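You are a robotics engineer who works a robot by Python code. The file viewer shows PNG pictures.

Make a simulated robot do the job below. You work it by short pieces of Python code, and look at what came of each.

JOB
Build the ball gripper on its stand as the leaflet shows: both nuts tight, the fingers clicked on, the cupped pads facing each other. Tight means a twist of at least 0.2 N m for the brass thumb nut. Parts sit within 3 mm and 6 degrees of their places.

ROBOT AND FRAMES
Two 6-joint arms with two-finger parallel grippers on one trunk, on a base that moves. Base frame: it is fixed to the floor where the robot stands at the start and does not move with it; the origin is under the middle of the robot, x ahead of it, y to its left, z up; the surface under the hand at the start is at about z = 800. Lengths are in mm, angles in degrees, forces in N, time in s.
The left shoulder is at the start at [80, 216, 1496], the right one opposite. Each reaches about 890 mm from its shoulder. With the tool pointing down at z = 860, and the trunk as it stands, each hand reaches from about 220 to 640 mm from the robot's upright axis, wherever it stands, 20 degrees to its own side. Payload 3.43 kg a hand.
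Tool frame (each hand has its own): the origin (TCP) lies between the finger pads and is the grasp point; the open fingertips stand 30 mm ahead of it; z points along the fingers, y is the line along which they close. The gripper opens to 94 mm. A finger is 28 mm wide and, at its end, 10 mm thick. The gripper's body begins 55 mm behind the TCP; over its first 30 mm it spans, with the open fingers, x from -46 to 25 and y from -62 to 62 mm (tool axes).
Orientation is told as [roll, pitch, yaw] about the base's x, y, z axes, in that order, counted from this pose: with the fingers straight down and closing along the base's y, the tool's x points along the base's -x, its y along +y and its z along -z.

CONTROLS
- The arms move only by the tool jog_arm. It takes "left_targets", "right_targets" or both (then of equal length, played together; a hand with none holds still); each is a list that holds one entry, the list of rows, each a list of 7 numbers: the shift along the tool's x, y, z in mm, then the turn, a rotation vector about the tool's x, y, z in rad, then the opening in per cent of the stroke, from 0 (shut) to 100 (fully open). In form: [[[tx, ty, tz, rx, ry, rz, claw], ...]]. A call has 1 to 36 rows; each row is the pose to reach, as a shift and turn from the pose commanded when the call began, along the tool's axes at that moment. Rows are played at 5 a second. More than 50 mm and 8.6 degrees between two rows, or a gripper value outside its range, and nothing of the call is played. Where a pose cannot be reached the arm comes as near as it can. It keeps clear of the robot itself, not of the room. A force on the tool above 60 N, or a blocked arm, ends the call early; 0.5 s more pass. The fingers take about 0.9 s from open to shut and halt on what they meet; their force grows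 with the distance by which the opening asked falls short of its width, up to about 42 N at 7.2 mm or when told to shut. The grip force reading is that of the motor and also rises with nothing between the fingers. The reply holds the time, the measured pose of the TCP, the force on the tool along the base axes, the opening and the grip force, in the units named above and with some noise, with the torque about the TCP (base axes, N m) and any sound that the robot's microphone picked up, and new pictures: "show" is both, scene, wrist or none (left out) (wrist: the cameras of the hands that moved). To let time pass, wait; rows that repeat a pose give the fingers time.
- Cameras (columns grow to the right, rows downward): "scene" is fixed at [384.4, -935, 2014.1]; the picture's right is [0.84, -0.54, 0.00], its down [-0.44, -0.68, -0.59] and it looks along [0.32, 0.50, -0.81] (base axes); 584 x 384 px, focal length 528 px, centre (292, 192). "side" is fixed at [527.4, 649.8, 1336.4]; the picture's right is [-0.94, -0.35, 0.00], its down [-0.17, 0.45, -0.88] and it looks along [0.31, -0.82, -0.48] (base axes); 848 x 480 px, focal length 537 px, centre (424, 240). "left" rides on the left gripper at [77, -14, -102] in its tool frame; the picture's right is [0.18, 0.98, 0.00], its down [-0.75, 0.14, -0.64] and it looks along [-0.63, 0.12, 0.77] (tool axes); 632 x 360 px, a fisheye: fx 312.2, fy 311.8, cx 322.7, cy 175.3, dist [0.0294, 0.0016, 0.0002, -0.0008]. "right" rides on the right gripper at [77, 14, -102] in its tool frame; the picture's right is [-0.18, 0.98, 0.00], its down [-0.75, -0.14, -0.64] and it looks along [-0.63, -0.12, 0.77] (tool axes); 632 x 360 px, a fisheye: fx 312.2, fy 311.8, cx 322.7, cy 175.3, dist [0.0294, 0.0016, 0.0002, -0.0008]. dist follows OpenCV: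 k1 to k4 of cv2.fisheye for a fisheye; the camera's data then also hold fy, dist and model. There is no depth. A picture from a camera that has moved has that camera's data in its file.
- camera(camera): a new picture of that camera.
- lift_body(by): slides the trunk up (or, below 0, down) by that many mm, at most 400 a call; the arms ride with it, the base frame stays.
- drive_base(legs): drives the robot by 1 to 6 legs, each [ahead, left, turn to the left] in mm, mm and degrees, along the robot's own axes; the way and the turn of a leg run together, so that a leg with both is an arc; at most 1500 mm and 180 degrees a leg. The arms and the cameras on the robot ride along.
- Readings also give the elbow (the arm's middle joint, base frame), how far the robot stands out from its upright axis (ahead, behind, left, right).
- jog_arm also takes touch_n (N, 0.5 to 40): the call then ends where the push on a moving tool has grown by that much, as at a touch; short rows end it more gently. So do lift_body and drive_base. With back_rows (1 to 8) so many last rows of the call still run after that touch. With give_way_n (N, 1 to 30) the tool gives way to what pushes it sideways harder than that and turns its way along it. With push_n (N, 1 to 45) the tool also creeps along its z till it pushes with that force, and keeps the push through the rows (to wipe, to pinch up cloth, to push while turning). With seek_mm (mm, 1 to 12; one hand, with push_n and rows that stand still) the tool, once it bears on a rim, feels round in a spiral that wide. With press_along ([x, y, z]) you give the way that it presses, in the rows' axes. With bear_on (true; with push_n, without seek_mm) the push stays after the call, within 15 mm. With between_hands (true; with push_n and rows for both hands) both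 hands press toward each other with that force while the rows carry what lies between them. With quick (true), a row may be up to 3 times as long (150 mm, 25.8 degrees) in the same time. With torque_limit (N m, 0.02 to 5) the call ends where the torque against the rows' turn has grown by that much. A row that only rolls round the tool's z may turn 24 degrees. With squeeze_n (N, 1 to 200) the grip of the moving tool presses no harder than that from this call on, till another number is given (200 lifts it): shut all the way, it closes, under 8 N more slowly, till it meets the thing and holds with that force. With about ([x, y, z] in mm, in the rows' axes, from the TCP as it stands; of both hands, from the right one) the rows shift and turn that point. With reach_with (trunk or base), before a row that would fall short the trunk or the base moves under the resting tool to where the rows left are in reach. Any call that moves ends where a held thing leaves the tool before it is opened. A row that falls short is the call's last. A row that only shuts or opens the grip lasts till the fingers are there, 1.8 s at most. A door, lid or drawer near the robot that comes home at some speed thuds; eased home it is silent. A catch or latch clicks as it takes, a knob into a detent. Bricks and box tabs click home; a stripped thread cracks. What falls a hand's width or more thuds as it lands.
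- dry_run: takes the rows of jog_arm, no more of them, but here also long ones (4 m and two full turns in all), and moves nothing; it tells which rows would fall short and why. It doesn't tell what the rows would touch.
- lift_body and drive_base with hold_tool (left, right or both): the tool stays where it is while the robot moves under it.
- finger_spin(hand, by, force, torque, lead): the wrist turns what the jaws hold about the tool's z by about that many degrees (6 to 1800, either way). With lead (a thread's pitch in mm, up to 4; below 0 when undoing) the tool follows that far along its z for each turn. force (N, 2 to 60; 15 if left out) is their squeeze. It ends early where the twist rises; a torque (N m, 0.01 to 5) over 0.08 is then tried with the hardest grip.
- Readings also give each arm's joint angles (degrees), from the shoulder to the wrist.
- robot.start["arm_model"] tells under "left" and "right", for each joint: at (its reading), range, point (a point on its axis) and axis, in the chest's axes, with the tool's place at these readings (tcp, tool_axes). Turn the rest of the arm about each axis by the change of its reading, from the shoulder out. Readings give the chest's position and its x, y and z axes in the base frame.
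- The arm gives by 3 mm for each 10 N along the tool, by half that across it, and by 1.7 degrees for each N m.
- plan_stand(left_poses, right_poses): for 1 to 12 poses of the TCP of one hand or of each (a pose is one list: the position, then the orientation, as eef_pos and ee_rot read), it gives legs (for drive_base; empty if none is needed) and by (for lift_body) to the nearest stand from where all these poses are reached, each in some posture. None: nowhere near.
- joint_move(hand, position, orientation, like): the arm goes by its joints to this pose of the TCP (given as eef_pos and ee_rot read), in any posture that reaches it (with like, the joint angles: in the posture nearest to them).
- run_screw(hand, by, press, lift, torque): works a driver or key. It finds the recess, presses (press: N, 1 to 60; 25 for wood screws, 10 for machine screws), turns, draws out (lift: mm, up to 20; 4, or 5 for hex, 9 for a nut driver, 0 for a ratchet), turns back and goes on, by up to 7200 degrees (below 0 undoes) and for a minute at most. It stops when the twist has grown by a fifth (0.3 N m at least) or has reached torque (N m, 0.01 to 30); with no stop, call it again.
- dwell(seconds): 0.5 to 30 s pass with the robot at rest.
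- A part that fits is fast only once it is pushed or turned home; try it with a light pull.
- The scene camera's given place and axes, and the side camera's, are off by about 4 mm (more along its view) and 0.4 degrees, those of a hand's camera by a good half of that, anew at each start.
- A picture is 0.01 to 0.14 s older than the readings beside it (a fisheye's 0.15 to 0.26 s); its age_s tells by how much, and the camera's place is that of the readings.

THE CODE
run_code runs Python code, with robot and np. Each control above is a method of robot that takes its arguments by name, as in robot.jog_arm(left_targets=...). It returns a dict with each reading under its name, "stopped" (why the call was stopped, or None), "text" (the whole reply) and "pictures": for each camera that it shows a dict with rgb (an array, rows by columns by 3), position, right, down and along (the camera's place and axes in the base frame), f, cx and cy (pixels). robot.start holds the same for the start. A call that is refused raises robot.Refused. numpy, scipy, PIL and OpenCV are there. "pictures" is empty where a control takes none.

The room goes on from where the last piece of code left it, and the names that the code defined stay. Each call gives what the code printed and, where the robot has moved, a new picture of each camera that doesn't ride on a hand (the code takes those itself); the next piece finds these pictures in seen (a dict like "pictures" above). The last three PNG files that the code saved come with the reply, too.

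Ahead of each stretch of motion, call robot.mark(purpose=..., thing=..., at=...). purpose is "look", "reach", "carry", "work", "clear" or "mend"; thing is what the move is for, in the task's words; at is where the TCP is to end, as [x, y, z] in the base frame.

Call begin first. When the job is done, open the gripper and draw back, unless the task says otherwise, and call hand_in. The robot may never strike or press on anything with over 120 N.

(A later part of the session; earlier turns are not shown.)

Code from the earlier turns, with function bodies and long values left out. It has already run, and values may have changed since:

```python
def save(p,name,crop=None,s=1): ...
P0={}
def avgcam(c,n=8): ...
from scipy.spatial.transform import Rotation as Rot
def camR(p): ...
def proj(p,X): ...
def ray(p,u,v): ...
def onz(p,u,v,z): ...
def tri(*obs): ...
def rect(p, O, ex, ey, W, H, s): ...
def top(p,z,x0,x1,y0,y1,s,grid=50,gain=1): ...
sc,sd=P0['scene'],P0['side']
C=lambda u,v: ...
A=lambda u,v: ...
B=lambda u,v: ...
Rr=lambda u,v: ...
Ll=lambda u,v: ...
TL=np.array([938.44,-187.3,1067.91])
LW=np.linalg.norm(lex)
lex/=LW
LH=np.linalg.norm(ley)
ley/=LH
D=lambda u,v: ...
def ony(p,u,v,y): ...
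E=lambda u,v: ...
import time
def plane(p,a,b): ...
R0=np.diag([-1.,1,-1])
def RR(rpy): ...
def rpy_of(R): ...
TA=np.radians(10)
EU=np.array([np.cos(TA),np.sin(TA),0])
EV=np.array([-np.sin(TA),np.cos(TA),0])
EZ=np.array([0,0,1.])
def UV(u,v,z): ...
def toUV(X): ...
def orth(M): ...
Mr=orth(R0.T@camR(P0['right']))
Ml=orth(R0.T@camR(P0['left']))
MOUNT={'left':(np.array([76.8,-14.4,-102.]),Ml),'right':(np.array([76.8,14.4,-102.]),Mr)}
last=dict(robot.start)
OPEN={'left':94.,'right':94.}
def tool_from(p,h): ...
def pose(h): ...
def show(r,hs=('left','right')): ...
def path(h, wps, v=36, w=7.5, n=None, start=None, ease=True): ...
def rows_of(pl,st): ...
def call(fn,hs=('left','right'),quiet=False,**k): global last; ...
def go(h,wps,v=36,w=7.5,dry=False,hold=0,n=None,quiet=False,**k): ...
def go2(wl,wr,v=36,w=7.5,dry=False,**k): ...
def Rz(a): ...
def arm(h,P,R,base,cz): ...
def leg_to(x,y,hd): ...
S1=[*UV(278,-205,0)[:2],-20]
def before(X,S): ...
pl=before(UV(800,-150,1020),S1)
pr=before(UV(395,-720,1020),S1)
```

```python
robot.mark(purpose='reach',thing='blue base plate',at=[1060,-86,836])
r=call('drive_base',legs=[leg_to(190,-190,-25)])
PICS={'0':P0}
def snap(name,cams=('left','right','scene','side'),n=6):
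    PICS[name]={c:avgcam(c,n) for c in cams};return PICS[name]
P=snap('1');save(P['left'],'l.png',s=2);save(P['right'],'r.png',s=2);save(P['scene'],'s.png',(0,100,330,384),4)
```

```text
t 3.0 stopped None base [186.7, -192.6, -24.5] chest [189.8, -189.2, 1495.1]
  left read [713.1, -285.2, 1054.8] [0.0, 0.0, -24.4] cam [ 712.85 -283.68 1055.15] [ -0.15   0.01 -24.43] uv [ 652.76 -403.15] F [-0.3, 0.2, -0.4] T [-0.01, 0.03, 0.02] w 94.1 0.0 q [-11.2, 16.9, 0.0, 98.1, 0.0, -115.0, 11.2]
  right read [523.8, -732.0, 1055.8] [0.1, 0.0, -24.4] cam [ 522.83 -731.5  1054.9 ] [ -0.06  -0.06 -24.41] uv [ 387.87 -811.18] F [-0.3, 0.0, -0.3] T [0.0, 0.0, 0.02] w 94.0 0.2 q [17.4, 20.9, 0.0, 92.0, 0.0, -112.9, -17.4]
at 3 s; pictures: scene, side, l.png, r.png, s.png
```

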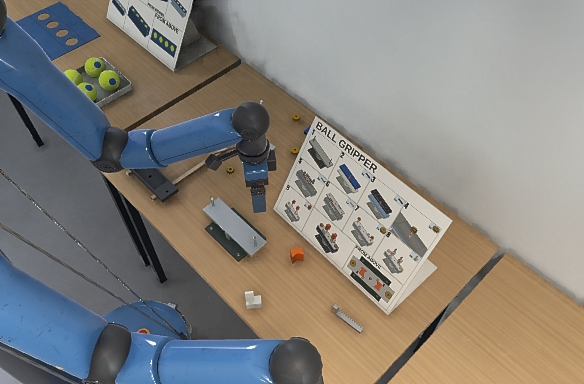

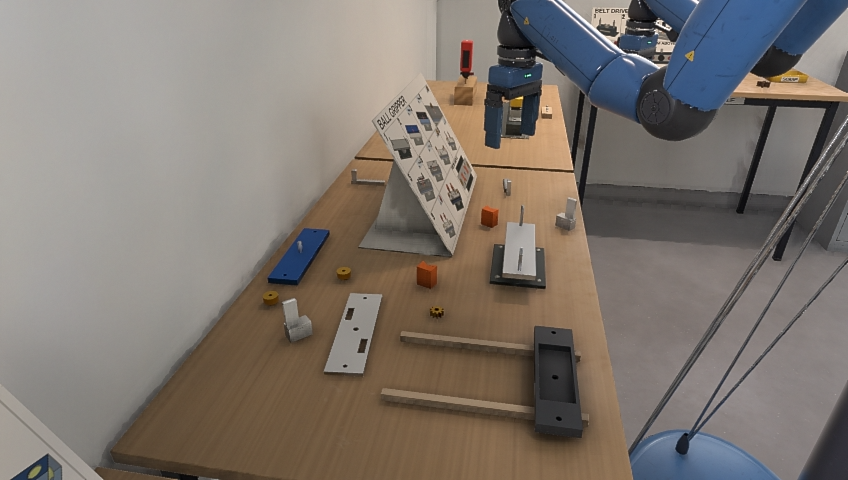

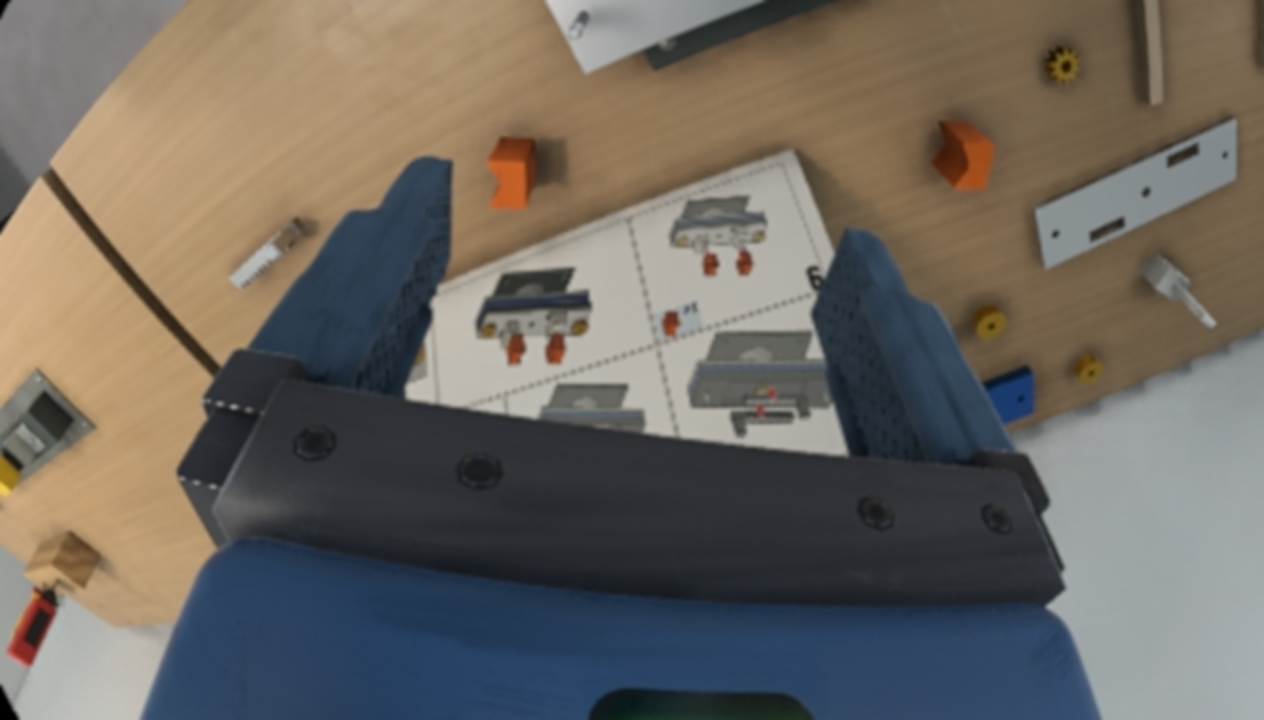

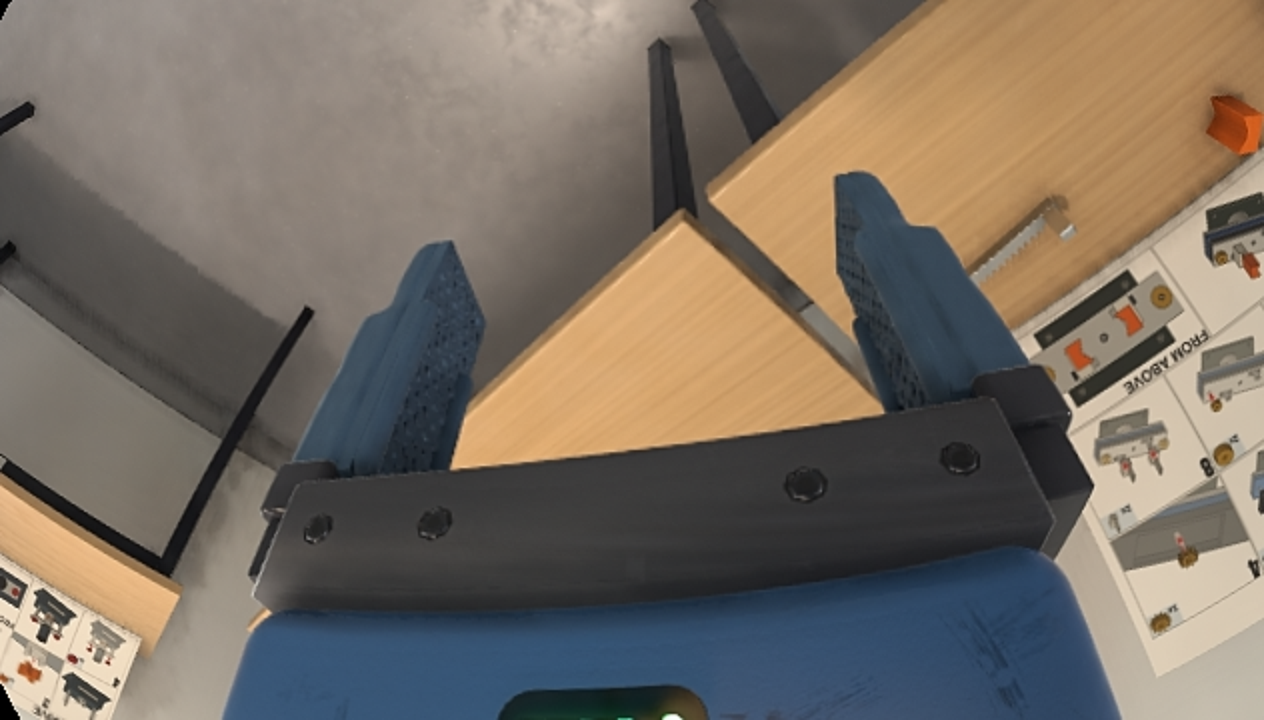

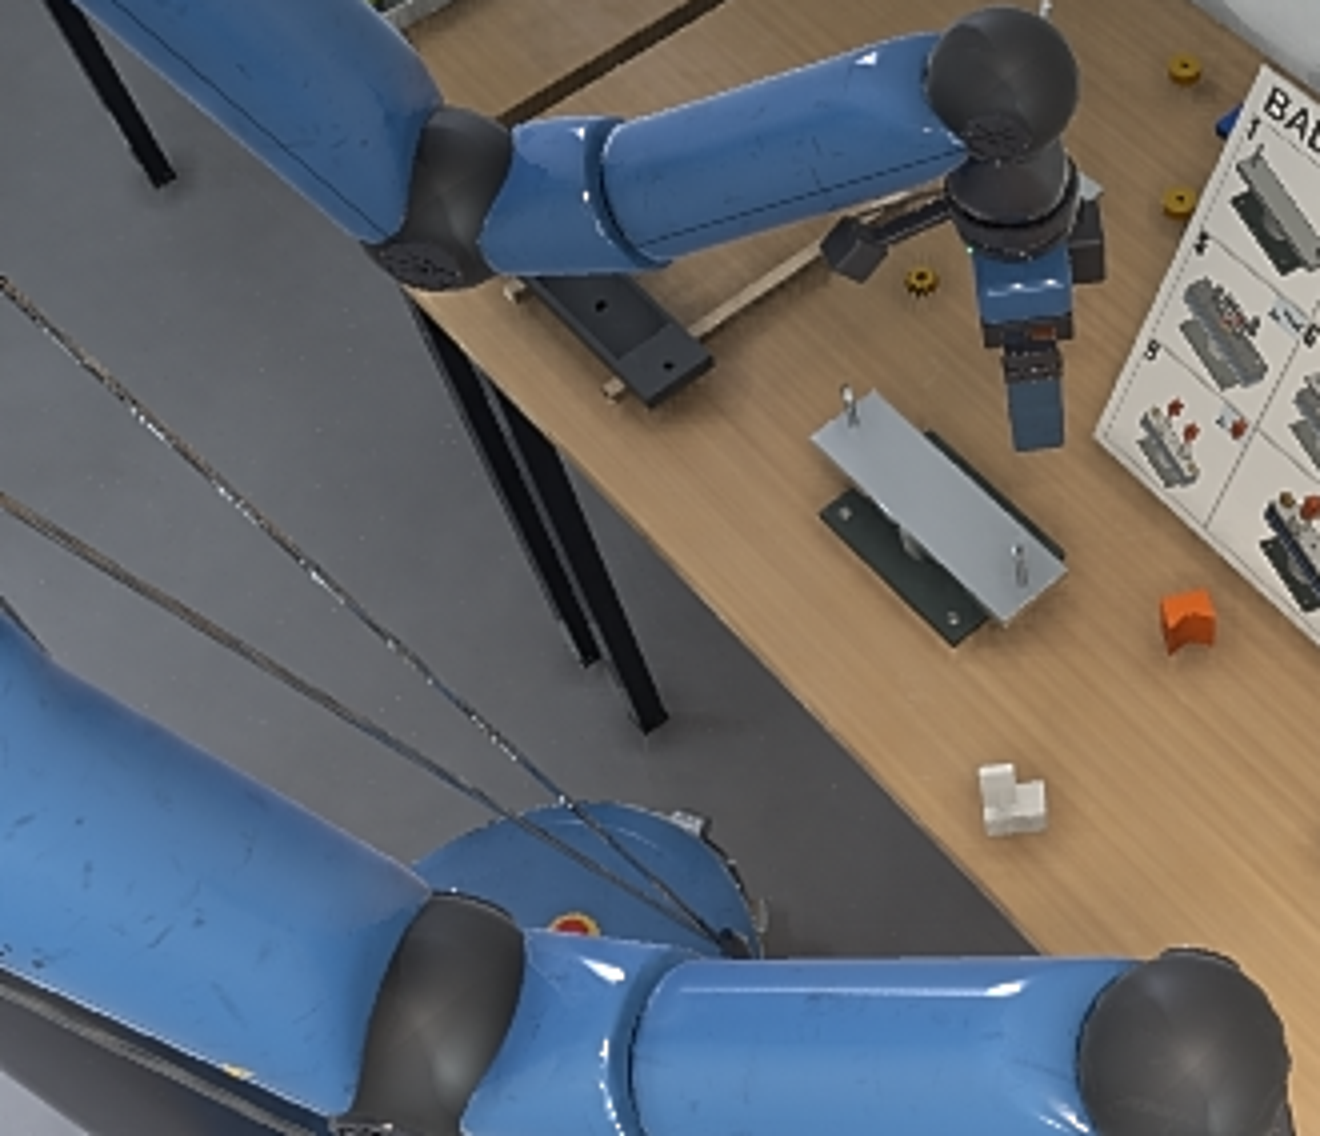

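```python
bs=np.array([189.8,-189.2,0]);hd=-24.43
n=plane(sd,(630,453),(846,121))
for pts in [[(725,945),(430,680),(220,485),(0,280)],[(715,950),(440,770),(220,635),(0,500)]]:
    for q in pts:
        d=ray(sc,q[0]/4-.5,100+q[1]/4-.5);t=((sd['position']-sc['position'])@n)/(d@n);print(Rz(hd).T@(sc['position']+t*d-bs))
for q in [(650,440),(700,432),(740,450),(775,478)]: print('base',Rz(hd).T@(onz(sd,*q,230)-bs))
for q in [(420,865),(500,820),(590,800),(680,825),(735,880)]: print('base',Rz(hd).T@(onz(sc,q[0]/4,100+q[1]/4,170)-bs))
print('legs',[toUV(onz(P['right'],u/2,v/2,0)) for u,v in [(660,48),(705,6)]],toUV(onz(P['right'],707/2,190/2,804)))
save(rect(P['left'],TL-5*lex+110*ley,lex,ley,280,195,5),'a.png')
save(rect(P['right'],TL+160*lex+20*ley,lex,ley,270,285,5),'b.png')
```

```text
[215.78 100.57 313.84]
[116.14  93.9  821.49]
[  69.8    94.79 1056.23]
[  33.7    95.87 1238.99]
[211.64  86.99 339.45]
[122.29  35.86 810.05]
[  77.29    4.66 1048.9 ]
[  44.97  -17.75 1220.46]
base [ 228.85 -179.06  230.  ]
base [ 148.74 -295.59  230.  ]
base [  56.04 -308.28  230.  ]
base [ -30.14 -280.71  230.  ]
base [-82.03 276.15 170.  ]
base [-10.58 310.49 170.  ]
base [ 72.51 318.46 170.  ]
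base [156.03 280.49 170.  ]
base [205.35 218.39 170.  ]
legs [array([ 529.59, -916.64,    0.  ]), array([ 528.83, -804.02,    0.  ])] [ 476.58 -846.44  804.  ]
at 3 s; pictures: a.png, b.png
```

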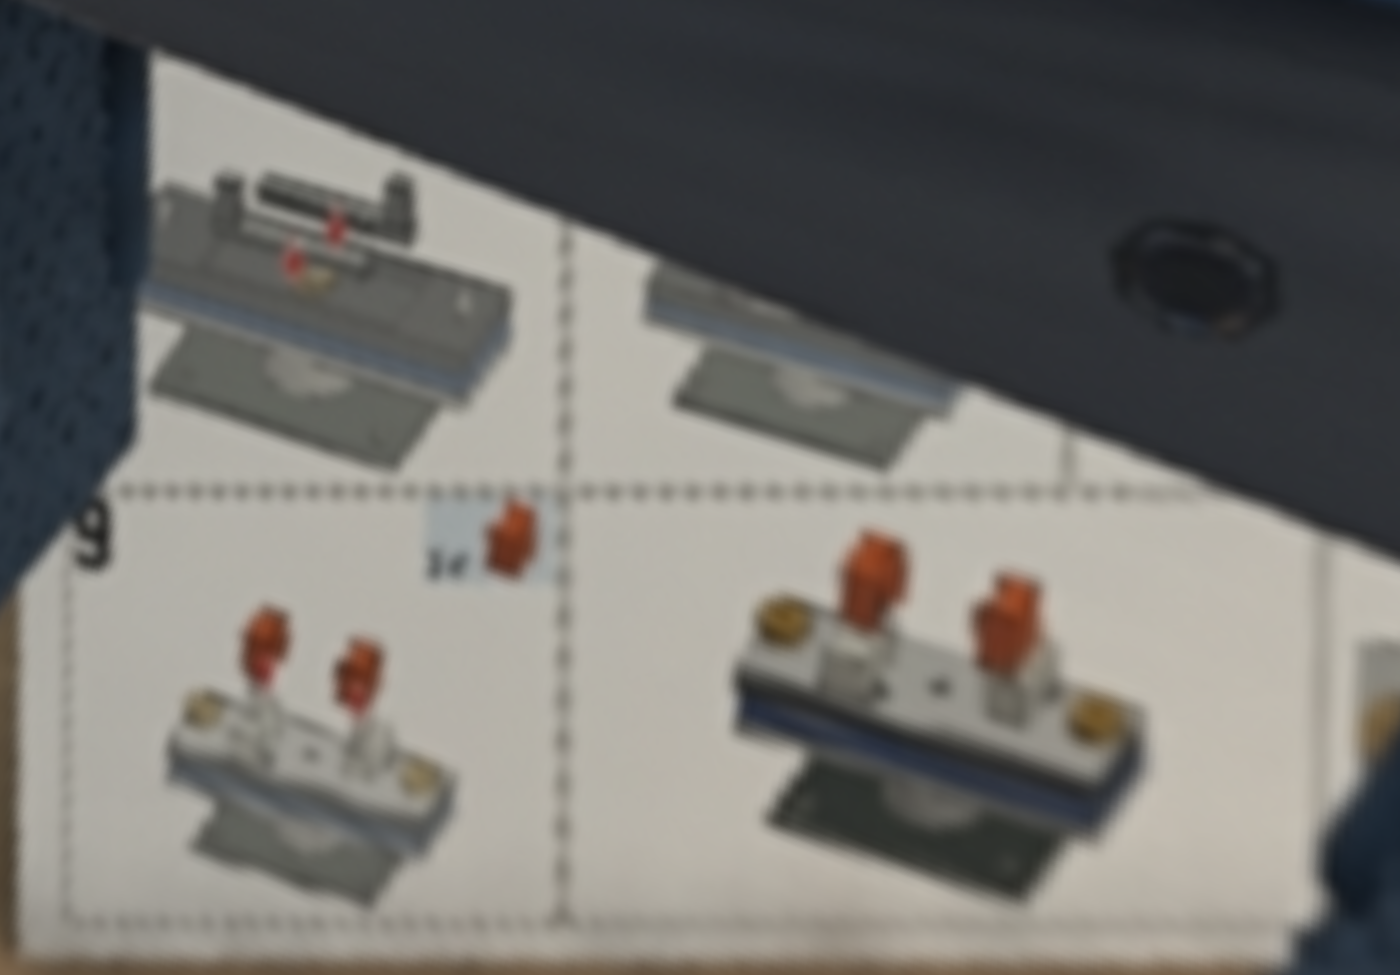

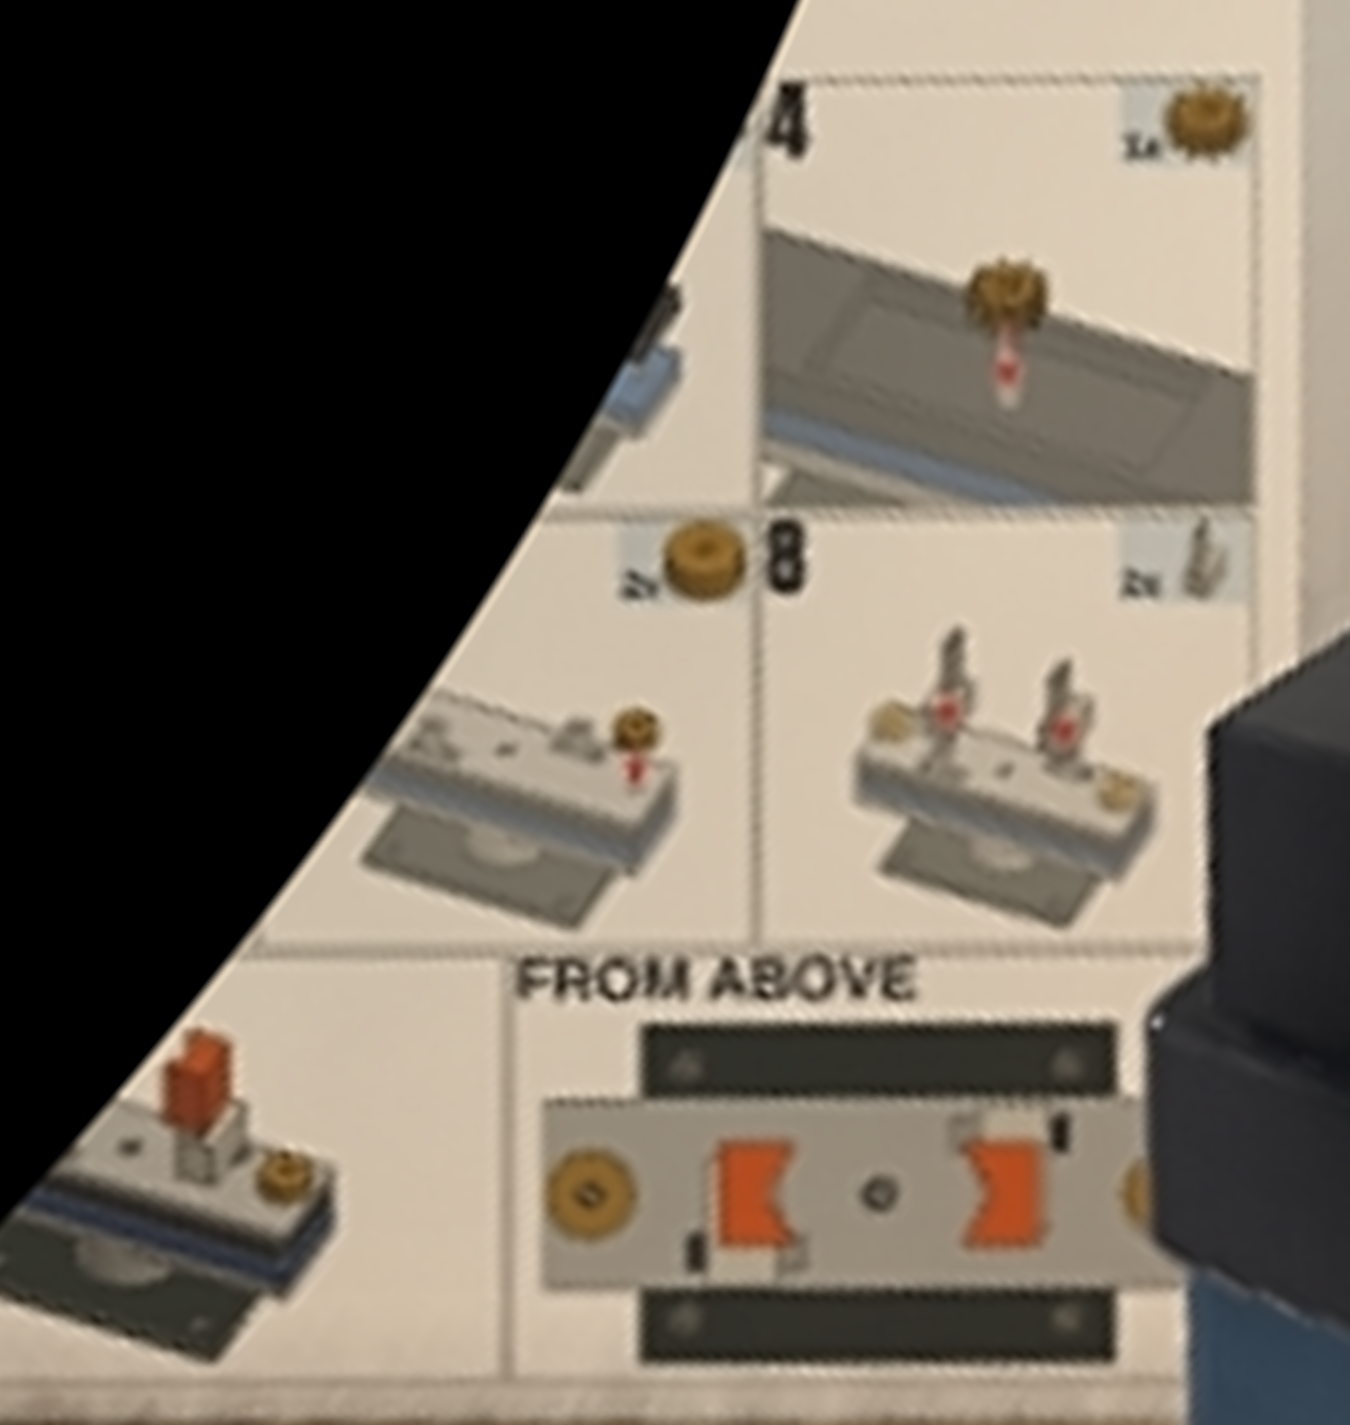

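```python
A_=UV(310,-235,0)
r=call('drive_base',legs=[leg_to(A_[0],A_[1],-55)])
P=snap('2');save(P['left'],'l.png',s=2)
```

```text
t 5.4 stopped None base [349.5, -178.2, -55.2] chest [350.5, -176.0, 1494.5]
  left read [750.3, -526.2, 1054.2] [0.1, 0.1, -55.2] cam [ 750.89 -525.74 1053.7 ] [ -0.18   0.11 -55.18] uv [ 648.19 -648.15] F [-0.4, -0.3, 1.0] T [0.0, 0.01, -0.02] w 94.1 0.1 q [-11.2, 16.9, 0.0, 98.1, 0.0, -115.0, 11.2]
  right read [360.2, -814.1, 1054.6] [0.0, 0.0, -55.2] cam [ 359.15 -812.76 1053.7 ] [ -0.04   0.08 -55.13] uv [ 212.56 -862.78] F [-0.9, -0.5, -0.3] T [0.02, 0.0, -0.04] w 94.0 0.0 q [17.4, 20.9, 0.0, 92.0, 0.0, -112.9, -17.4]
at 5 s; pictures: scene, side, l.png
```

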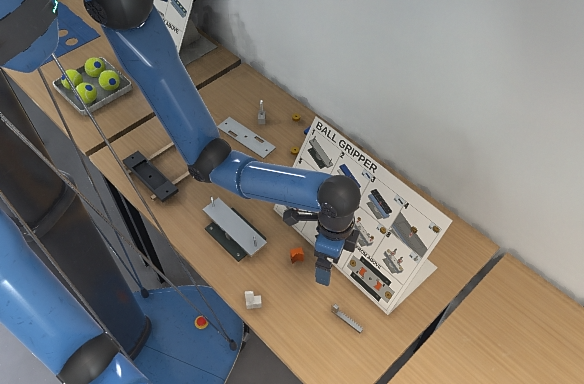

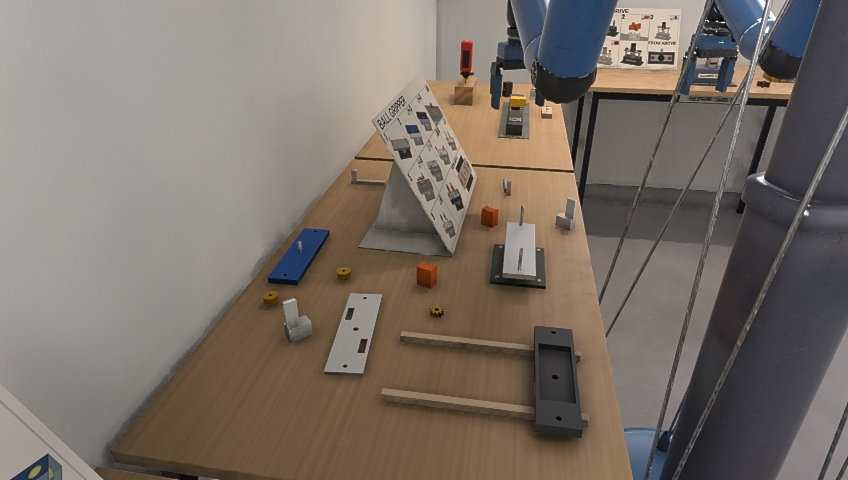

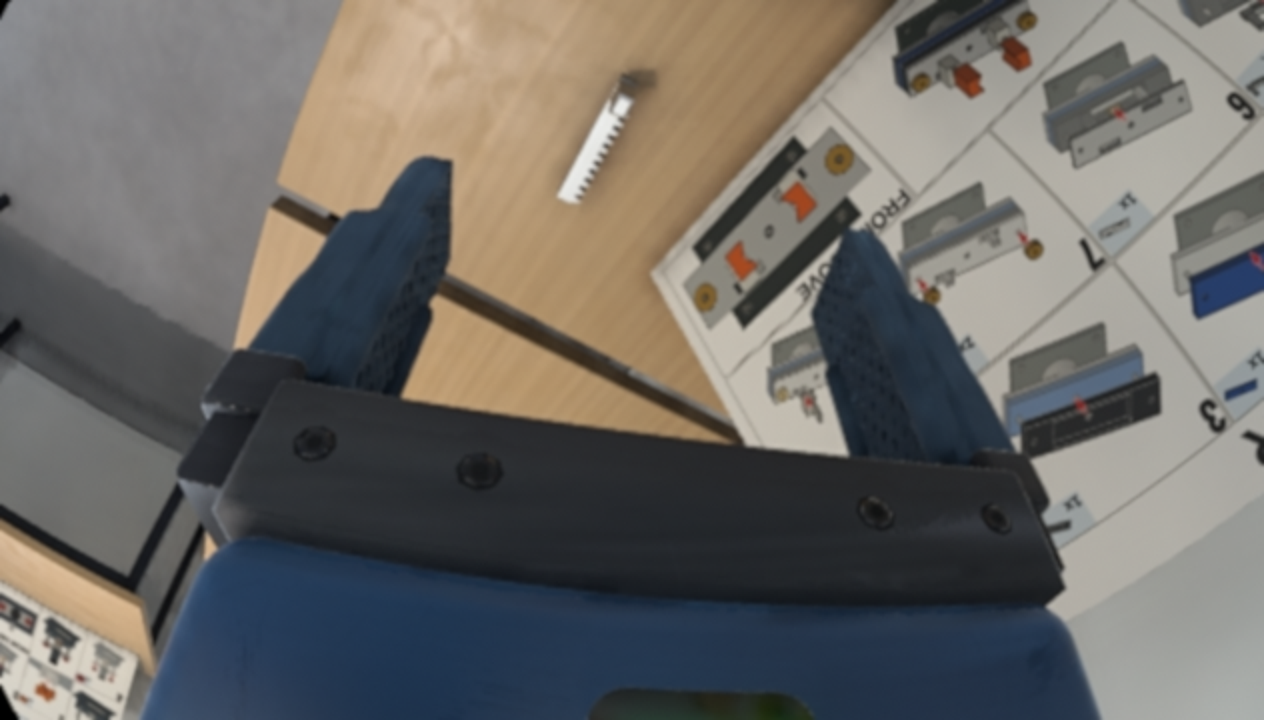

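```python
print(pose('left')[0])
save(PICS['1']['right'],'a.png',(340,85,450,215),9)
save(np.clip(sd['rgb']*1.4,0,255),'b.png',(400,0,800,260),3.6)
top(sd,813,990,1130,-230,0,6,grid=20,gain=1.5).save('c.png')
```

```text
[ 750.89 -525.74 1053.7 ]
at 5 s; pictures: a.png, b.png, c.png
```

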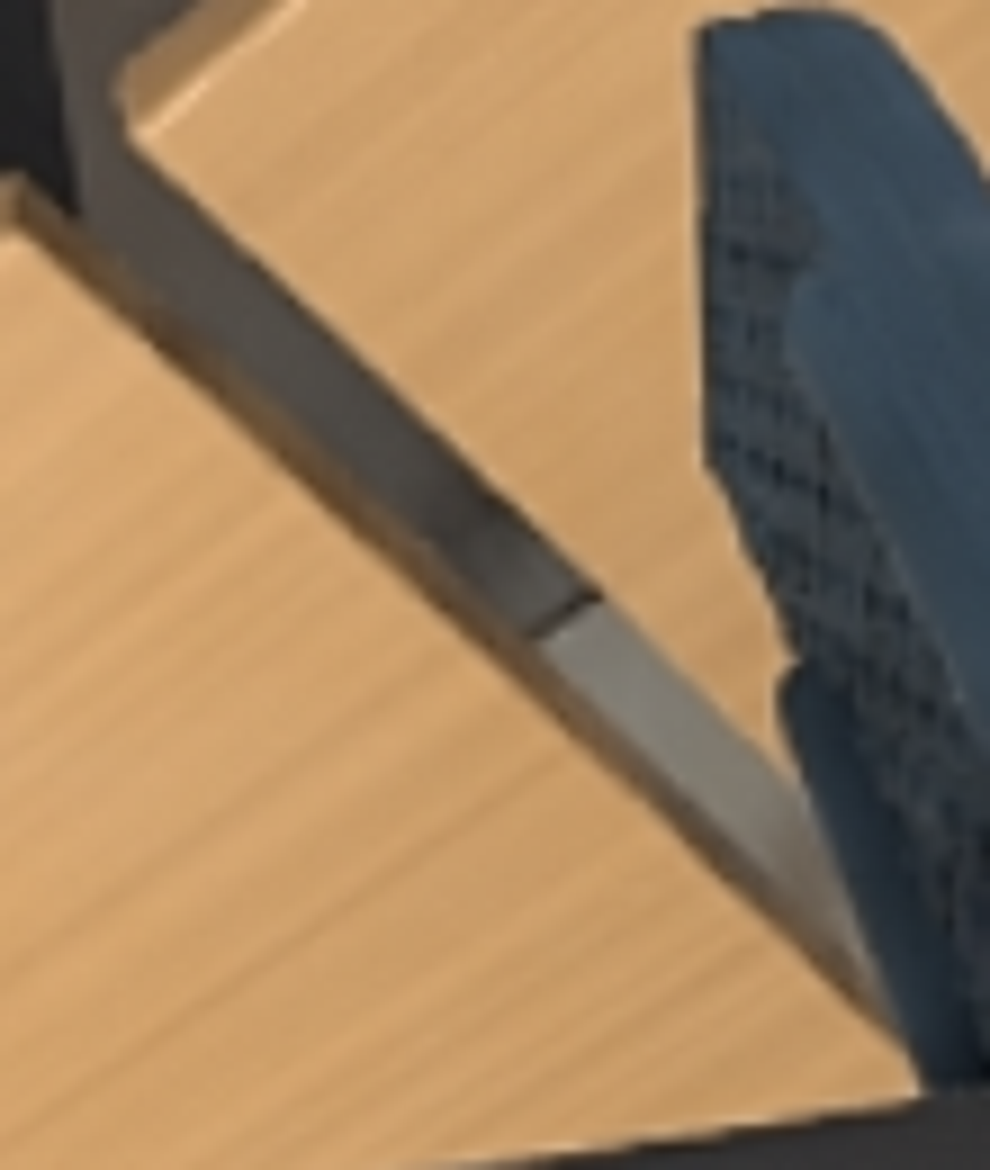

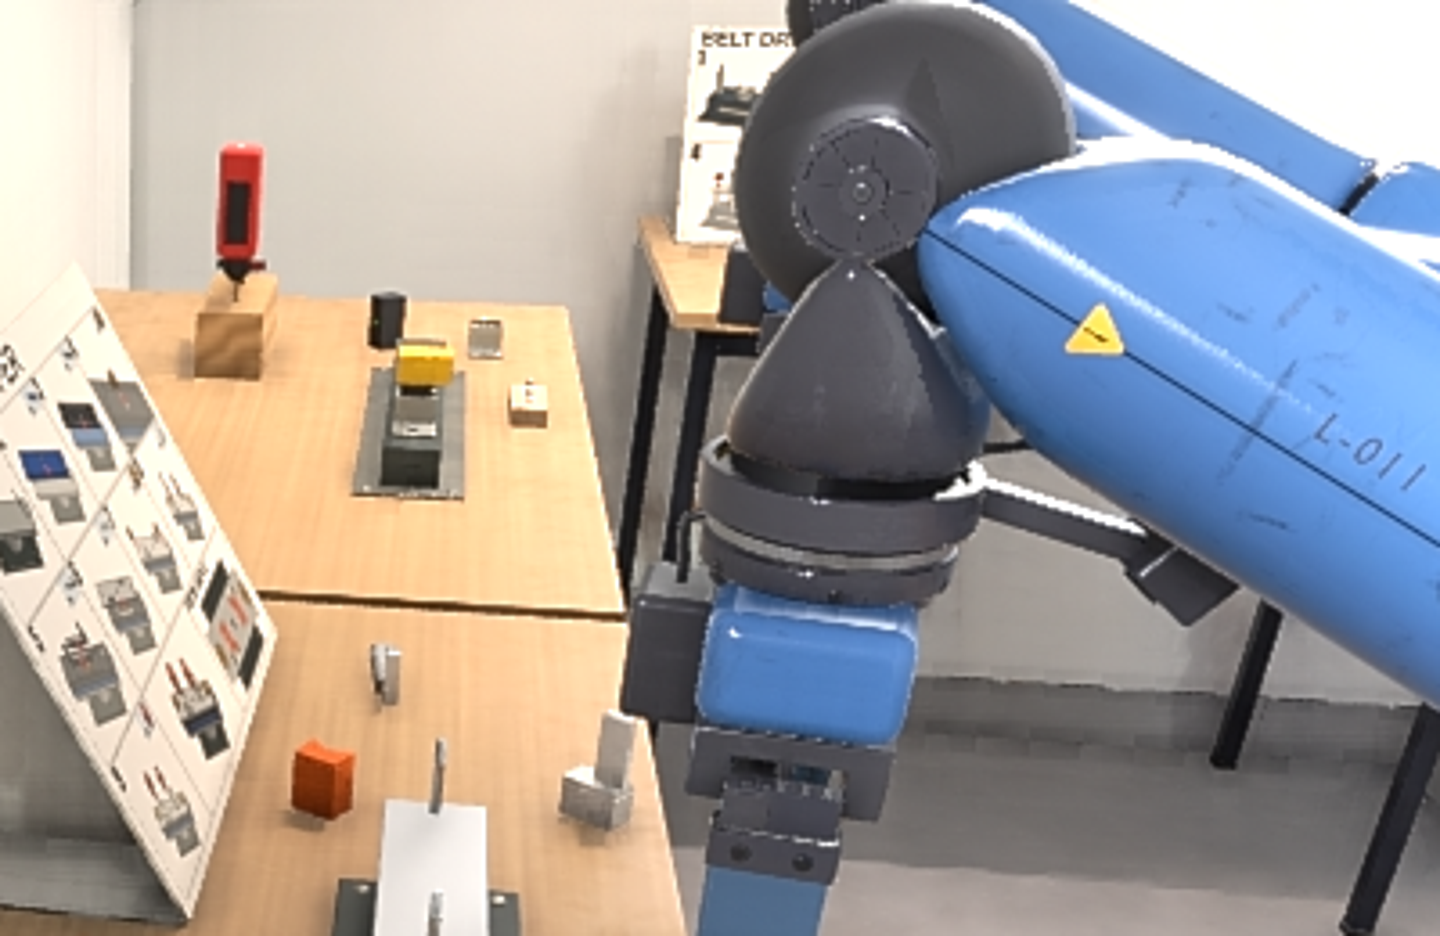

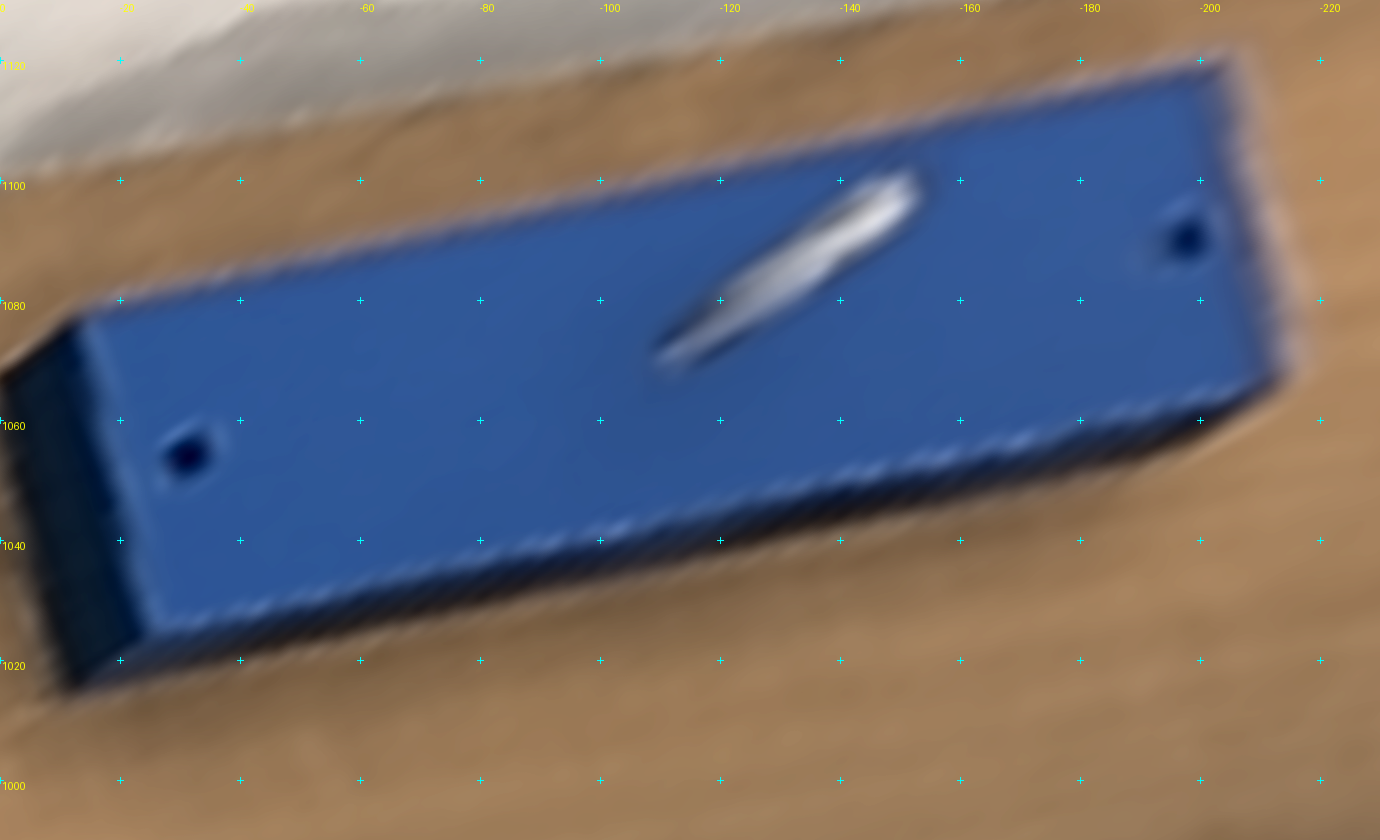

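```python
p=PICS['1']['right']
for q,zs in [((470,525),[0]),((490,545),[0]),((570,620),[70,80,100,120])]: print([toUV(onz(p,340+q[0]/9-.5,85+q[1]/9-.5,z)) for z in zs])
f=toUV(onz(sd,400+1000/3.6,735/3.6,0));print('far wall',f)
d=ray(sd,400+131/3.6-.5,50);o=toUV(sd['position']);dd=toUV(d);print('corner',o+dd*(f[1]-o[1])/dd[1])
print('tab',toUV(onz(sd,400+568/3.6-.5,307/3.6,803)),toUV(onz(sd,400+623/3.6-.5,612/3.6,803)))
# commanded pose bookkeeping
CMD={}
def meas(h):
    P,R=pose(h);P2=np.array(last[h+'_eef_pos']);R2=RR(last[h+'_ee_rot']);return (P+P2)/2,orth(R+R2)
def resync(h,rot=False):
    P,R=meas(h)
    if rot or h not in CMD:
        e=rpy_of(R);R=RR([0,0,e[2]]) if np.hypot(e[0],e[1])<.6 else R
    else: R=CMD[h][1]
    CMD[h]=(P,R)
for h in('left','right'): resync(h,True)
def go(h,wps,v=36,w=7.5,dry=False,hold=0,n=None,quiet=False,ease=True,**k):
    pl,st=path(h,wps,v,w,n,start=CMD[h],ease=ease);rows=rows_of(pl,st);rows+=[rows[-1]]*hold
    if dry: print(len(rows),robot.dry_run(**{h+'_targets':[rows]})['text']);return pl
    r=call('jog_arm',(h,),quiet,**{h+'_targets':[rows]},**k);OPEN[h]=pl[-1][2];CMD[h]=pl[-1][:2]
    if r['stopped'] or 'push_n' in k or 'give_way_n' in k: resync(h)
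    if not quiet: print('  cmd',CMD[h][0],rpy_of(CMD[h][1]))
    return r
def go2(wl,wr,v=36,w=7.5,dry=False,**k):
    n=max(len(path('left',wl,v,w,start=CMD['left'])[0]),len(path('right',wr,v,w,start=CMD['right'])[0]))
    a,b=path('left',wl,v,w,n,start=CMD['left']),path('right',wr,v,w,n,start=CMD['right']);kw=dict(left_targets=[rows_of(*a)],right_targets=[rows_of(*b)])
    if dry: print(n,robot.dry_run(**kw)['text']);return a[0],b[0]
    r=call('jog_arm',**kw,**k)
    for h,x in(('left',a),('right',b)):
        OPEN[h]=x[0][-1][2];CMD[h]=x[0][-1][:2]
        if r['stopped']: resync(h,True)
    return r
# clearance of the arm and hand from the leaflet
LEAF=np.array([TL+a*lex+b*ley for a in np.linspace(0,LW,60) for b in np.linspace(0,LH,42)])
from scipy.spatial import cKDTree
KD=cKDTree(LEAF)
def clear(h,P,R,g,base=None,cz=None):
    a=arm(h,P,R,base or last['robot x, y, heading'],cz or last['chest position'][2]);out={}
    out['fore']=min(KD.query(a['W']-t*a['fa'])[0] for t in np.linspace(0,260,27))-44
    out['elbow']=KD.query(a['El'])[0]-62
    pts=[[x,y*(g/2+15),z] for x in(-14,14) for y in(-1,1) for z in(30,0,-30,-60)]+[[x,y,z] for x in(-25,25) for y in(-55,55) for z in(-52,-100)]+[[-46,y,z] for y in(-25,25) for z in(-55,-100)]
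    out['hand']=KD.query(P+np.array(pts)@R.T)[0].min()
    out['cam']=KD.query(P+R@(MOUNT[h][0]+[8,0,-10]))[0]-20
    out['r']=a['r'];out['j6']=a['j6'];out['az']=a['az']
    return {k:int(round(v)) for k,v in out.items()}
wp=[(UV(735,-330,1015),[0,0,-68],80),(UV(850,-225,975),[0,0,-76],72),(UV(1026,-262,915),[0,0,-77.8],72)]
pl=go('left',wp,dry=True)
for x in pl: print(toUV(x[0]),clear('left',*x))
```

```text
[array([ 1101.94, -1086.15,     0.  ])]
[array([ 1118.94, -1086.18,     0.  ])]
[array([ 1134.88, -1064.3 ,    70.  ]), array([ 1127.5 , -1061.46,    80.  ]), array([ 1112.73, -1055.78,   100.  ]), array([ 1097.97, -1050.1 ,   120.  ])]
far wall [ -306.74 -2548.44     0.  ]
corner [ 1144.67 -2548.44   822.74]
tab [  499.34 -1883.17   803.  ] [ 488.46 -866.74  803.  ]
21 left hand would fall short: row 2, 3, 4, 5, 6, 10, 11, 12, 13, 14, 15, 16, 17, 18, 19, 20 (row 2: joint 5 at its end (1 is at the shoulder); short by 34.0 mm and 1.0 degrees; another posture of the arm reaches the last pose; with reach_with the robot looks for a place from which the rows are in reach)
[ 651.91 -633.53 1052.14] {'fore': 253, 'elbow': 255, 'hand': 129, 'cam': 276, 'r': 491, 'j6': 116, 'az': -10}
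[ 660.9  -600.67 1048.12] {'fore': 248, 'elbow': 254, 'hand': 119, 'cam': 265, 'r': 468, 'j6': 117, 'az': -8}
[ 669.9  -567.81 1044.1 ] {'fore': 240, 'elbow': 259, 'hand': 110, 'cam': 254, 'r': 446, 'j6': 117, 'az': -5}
[ 678.9  -534.95 1040.08] {'fore': 232, 'elbow': 269, 'hand': 101, 'cam': 242, 'r': 426, 'j6': 117, 'az': -2}
[ 687.89 -502.09 1036.06] {'fore': 223, 'elbow': 283, 'hand': 92, 'cam': 231, 'r': 408, 'j6': 117, 'az': 2}
[ 696.89 -469.23 1032.04] {'fore': 213, 'elbow': 300, 'hand': 83, 'cam': 220, 'r': 392, 'j6': 116, 'az': 7}
[ 705.88 -436.37 1028.02] {'fore': 204, 'elbow': 320, 'hand': 74, 'cam': 209, 'r': 378, 'j6': 115, 'az': 12}
[ 714.88 -403.51 1023.99] {'fore': 195, 'elbow': 340, 'hand': 65, 'cam': 199, 'r': 367, 'j6': 114, 'az': 18}
[ 723.87 -370.65 1019.97] {'fore': 186, 'elbow': 359, 'hand': 56, 'cam': 194, 'r': 359, 'j6': 113, 'az': 25}
[ 735.31 -339.43 1015.24] {'fore': 174, 'elbow': 371, 'hand': 45, 'cam': 192, 'r': 357, 'j6': 111, 'az': 33}
[ 753.96 -313.06 1008.42] {'fore': 159, 'elbow': 369, 'hand': 40, 'cam': 186, 'r': 364, 'j6': 110, 'az': 41}
[ 778.26 -290.5   999.95] {'fore': 143, 'elbow': 355, 'hand': 52, 'cam': 180, 'r': 380, 'j6': 109, 'az': 48}
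[ 802.8  -268.1   991.42] {'fore': 131, 'elbow': 338, 'hand': 54, 'cam': 179, 'r': 399, 'j6': 108, 'az': 54}
[ 827.34 -245.69  982.88] {'fore': 126, 'elbow': 320, 'hand': 60, 'cam': 185, 'r': 419, 'j6': 107, 'az': 60}
[ 854.05 -231.95  973.66] {'fore': 120, 'elbow': 299, 'hand': 72, 'cam': 188, 'r': 444, 'j6': 105, 'az': 63}
[ 884.28 -232.21  963.31] {'fore': 109, 'elbow': 276, 'hand': 68, 'cam': 181, 'r': 473, 'j6': 103, 'az': 63}
[ 916.13 -238.9   952.46] {'fore': 95, 'elbow': 252, 'hand': 62, 'cam': 172, 'r': 504, 'j6': 101, 'az': 62}
[ 947.98 -245.6   941.6 ] {'fore': 83, 'elbow': 229, 'hand': 69, 'cam': 170, 'r': 535, 'j6': 98, 'az': 61}
[ 979.82 -252.29  930.74] {'fore': 75, 'elbow': 207, 'hand': 83, 'cam': 174, 'r': 567, 'j6': 94, 'az': 61}
[1011.67 -258.99  919.89] {'fore': 70, 'elbow': 185, 'hand': 102, 'cam': 184, 'r': 599, 'j6': 90, 'az': 60}
[1026. -262.  915.] {'fore': 69, 'elbow': 175, 'hand': 112, 'cam': 190, 'r': 613, 'j6': 87, 'az': 60}
at 5 s; pictures: scene, side
```

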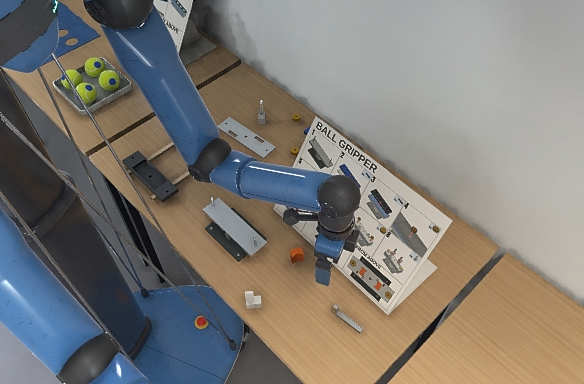

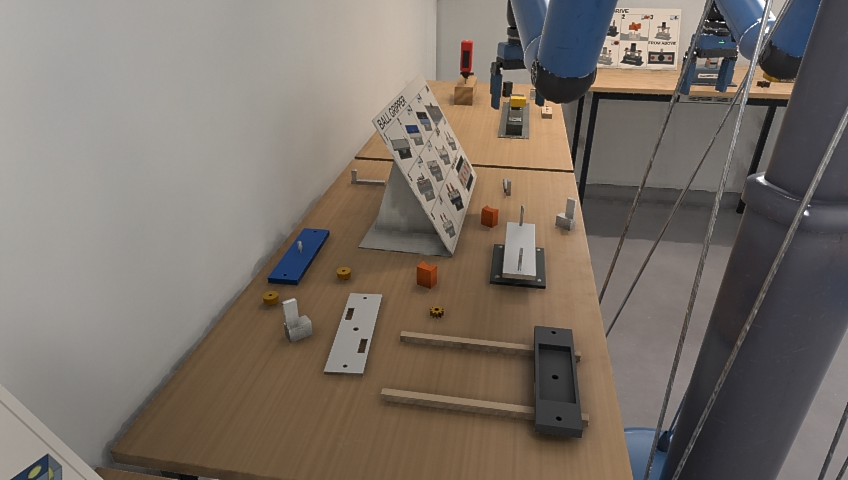

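```python
def okpose(h,P,yaw):
    r=robot.plan_stand(**{h+'_poses':[[*map(float,P),0,0,float(yaw)]]});return r.get('legs')==[] and not r.get('by')
def okdry(h,P,yaw):
    t=robot.dry_run(**{h+'_targets':[rows_of([(P,RR([0,0,yaw]),60)],CMD[h])]})['text'];return ('every row' in t) or ('another posture' in t)
b=last['robot x, y, heading'];Sh=arm('left',CMD['left'][0],CMD['left'][1],b,1494.5)['Sh'];print(toUV(Sh))
t0=time.time()
for z in (850,950,1010):
  res=[]
  for az in (-20,0,15,30,45,60,75,90):
    lo,hi=80,440
    while hi-lo>12:
        m=(lo+hi)/2;X=Sh+Rz(b[2]+az)@[m,0,0];X[2]=z
        if okdry('left',X,b[2]+az-70): hi=m
        else: lo=m
    a=arm('left',np.r_[(Sh+Rz(b[2]+az)@[hi,0,0])[:2],z],RR([0,0,0]),b,1494.5)
    res.append((az,round(hi),(Rz(b[2]).T@(a['El']-[b[0],b[1],0])).round(0).tolist()))
  print(z,res,time.time()-t0)
```

```text
[ 542.44 -217.97 1494.5 ]
850 [(-20, 91, [-107.0, 284.0, 1189.0]), (0, 91, [-119.0, 216.0, 1189.0]), (15, 91, [-113.0, 164.0, 1189.0]), (30, 238, [18.0, 180.0, 1137.0]), (45, 260, [44.0, 180.0, 1134.0]), (60, 271, [60.0, 182.0, 1132.0]), (75, 271, [70.0, 178.0, 1132.0]), (90, 260, [80.0, 166.0, 1134.0])] 9.604156970977783
950 [(-20, 91, [-131.0, 292.0, 1207.0]), (0, 91, [-145.0, 216.0, 1207.0]), (15, 114, [-117.0, 163.0, 1193.0]), (30, 249, [19.0, 180.0, 1137.0]), (45, 271, [46.0, 182.0, 1133.0]), (60, 282, [61.0, 184.0, 1132.0]), (75, 282, [70.0, 181.0, 1132.0]), (90, 271, [80.0, 168.0, 1133.0])] 18.094906091690063
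1010 [(-20, 91, [-135.0, 294.0, 1211.0]), (0, 91, [-149.0, 216.0, 1211.0]), (15, 136, [-96.0, 169.0, 1179.0]), (30, 238, [17.0, 179.0, 1138.0]), (45, 260, [45.0, 181.0, 1134.0]), (60, 271, [61.0, 183.0, 1132.0]), (75, 271, [70.0, 179.0, 1132.0]), (90, 260, [80.0, 167.0, 1134.0])] 30.588759183883667
at 5 s; pictures: scene, side
```

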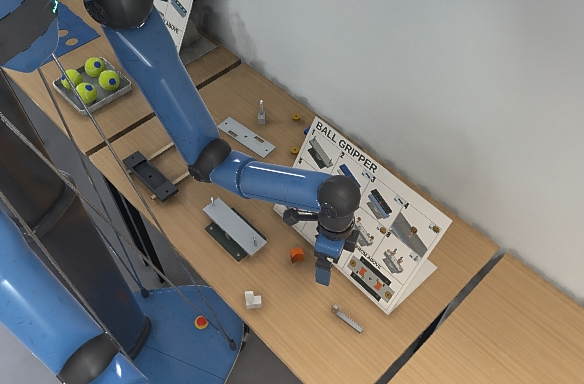

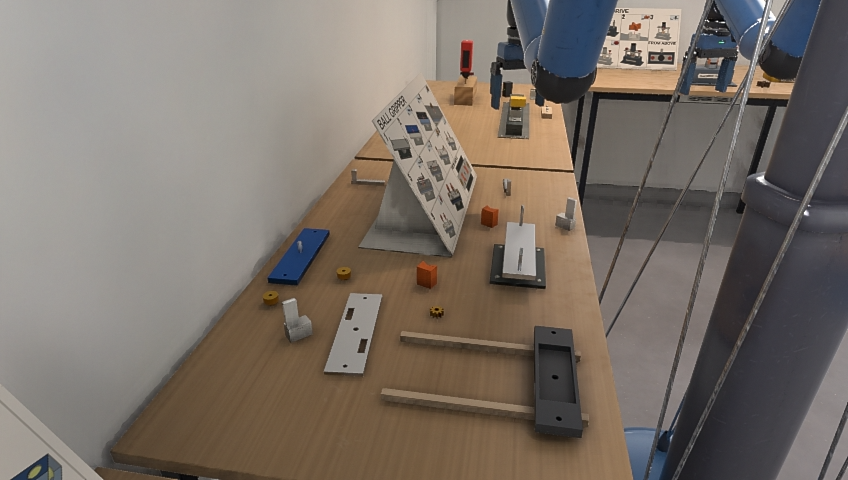

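```python
wp=[(UV(685,-560,1022),[0,0,-58],60),(UV(738,-425,1014),[0,0,-62],44),(UV(780,-338,1014),[0,0,-66],44),(UV(815,-285,1012),[0,0,-69],44),(UV(870,-245,990),[0,0,-73],56),(UV(1032,-262,915),[0,0,-77.8],72)]
pl=go('left',wp,dry=True)
for x in pl: print(toUV(x[0]),clear('left',*x))
```

```text
20 every row is in reach
[ 653.61 -634.64 1049.  ] {'fore': 252, 'elbow': 254, 'hand': 127, 'cam': 273, 'r': 494, 'j6': 115, 'az': -10}
[ 666.4  -604.23 1038.  ] {'fore': 239, 'elbow': 253, 'hand': 116, 'cam': 255, 'r': 477, 'j6': 115, 'az': -7}
[ 679.18 -573.68 1027.68] {'fore': 224, 'elbow': 257, 'hand': 104, 'cam': 238, 'r': 462, 'j6': 114, 'az': -4}
[ 691.92 -542.26 1021.47] {'fore': 210, 'elbow': 265, 'hand': 93, 'cam': 223, 'r': 446, 'j6': 114, 'az': 0}
[ 704.61 -510.05 1019.04] {'fore': 199, 'elbow': 276, 'hand': 83, 'cam': 210, 'r': 430, 'j6': 114, 'az': 4}
[ 717.3  -477.73 1017.12] {'fore': 188, 'elbow': 290, 'hand': 72, 'cam': 197, 'r': 415, 'j6': 113, 'az': 9}
[ 730.08 -445.45 1015.29] {'fore': 178, 'elbow': 305, 'hand': 62, 'cam': 184, 'r': 403, 'j6': 113, 'az': 15}
[ 743.81 -413.57 1014.19] {'fore': 167, 'elbow': 318, 'hand': 51, 'cam': 171, 'r': 393, 'j6': 113, 'az': 21}
[ 758.69 -382.15 1014.  ] {'fore': 157, 'elbow': 327, 'hand': 38, 'cam': 161, 'r': 387, 'j6': 112, 'az': 28}
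[ 774.14 -351.03 1013.91] {'fore': 147, 'elbow': 332, 'hand': 25, 'cam': 158, 'r': 384, 'j6': 112, 'az': 35}
[ 791.49 -321.   1013.3 ] {'fore': 139, 'elbow': 330, 'hand': 23, 'cam': 159, 'r': 386, 'j6': 112, 'az': 43}
[ 811.62 -293.35 1010.78] {'fore': 133, 'elbow': 321, 'hand': 42, 'cam': 162, 'r': 395, 'j6': 112, 'az': 50}
[ 835.51 -270.28 1003.71] {'fore': 126, 'elbow': 306, 'hand': 39, 'cam': 166, 'r': 413, 'j6': 111, 'az': 55}
[ 862.77 -253.69  992.63] {'fore': 119, 'elbow': 287, 'hand': 53, 'cam': 168, 'r': 438, 'j6': 109, 'az': 59}
[ 892.32 -247.88  979.62] {'fore': 107, 'elbow': 266, 'hand': 51, 'cam': 165, 'r': 468, 'j6': 106, 'az': 60}
[ 923.62 -250.63  965.17] {'fore': 93, 'elbow': 244, 'hand': 50, 'cam': 160, 'r': 502, 'j6': 103, 'az': 60}
[ 955.04 -253.92  950.63] {'fore': 82, 'elbow': 223, 'hand': 64, 'cam': 162, 'r': 535, 'j6': 99, 'az': 60}
[ 986.45 -257.22  936.09] {'fore': 74, 'elbow': 202, 'hand': 81, 'cam': 171, 'r': 569, 'j6': 95, 'az': 60}
[1017.86 -260.52  921.54] {'fore': 71, 'elbow': 181, 'hand': 105, 'cam': 185, 'r': 603, 'j6': 89, 'az': 60}
[1032. -262.  915.] {'fore': 71, 'elbow': 172, 'hand': 117, 'cam': 193, 'r': 618, 'j6': 87, 'az': 60}
at 5 s; pictures: scene, side
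```

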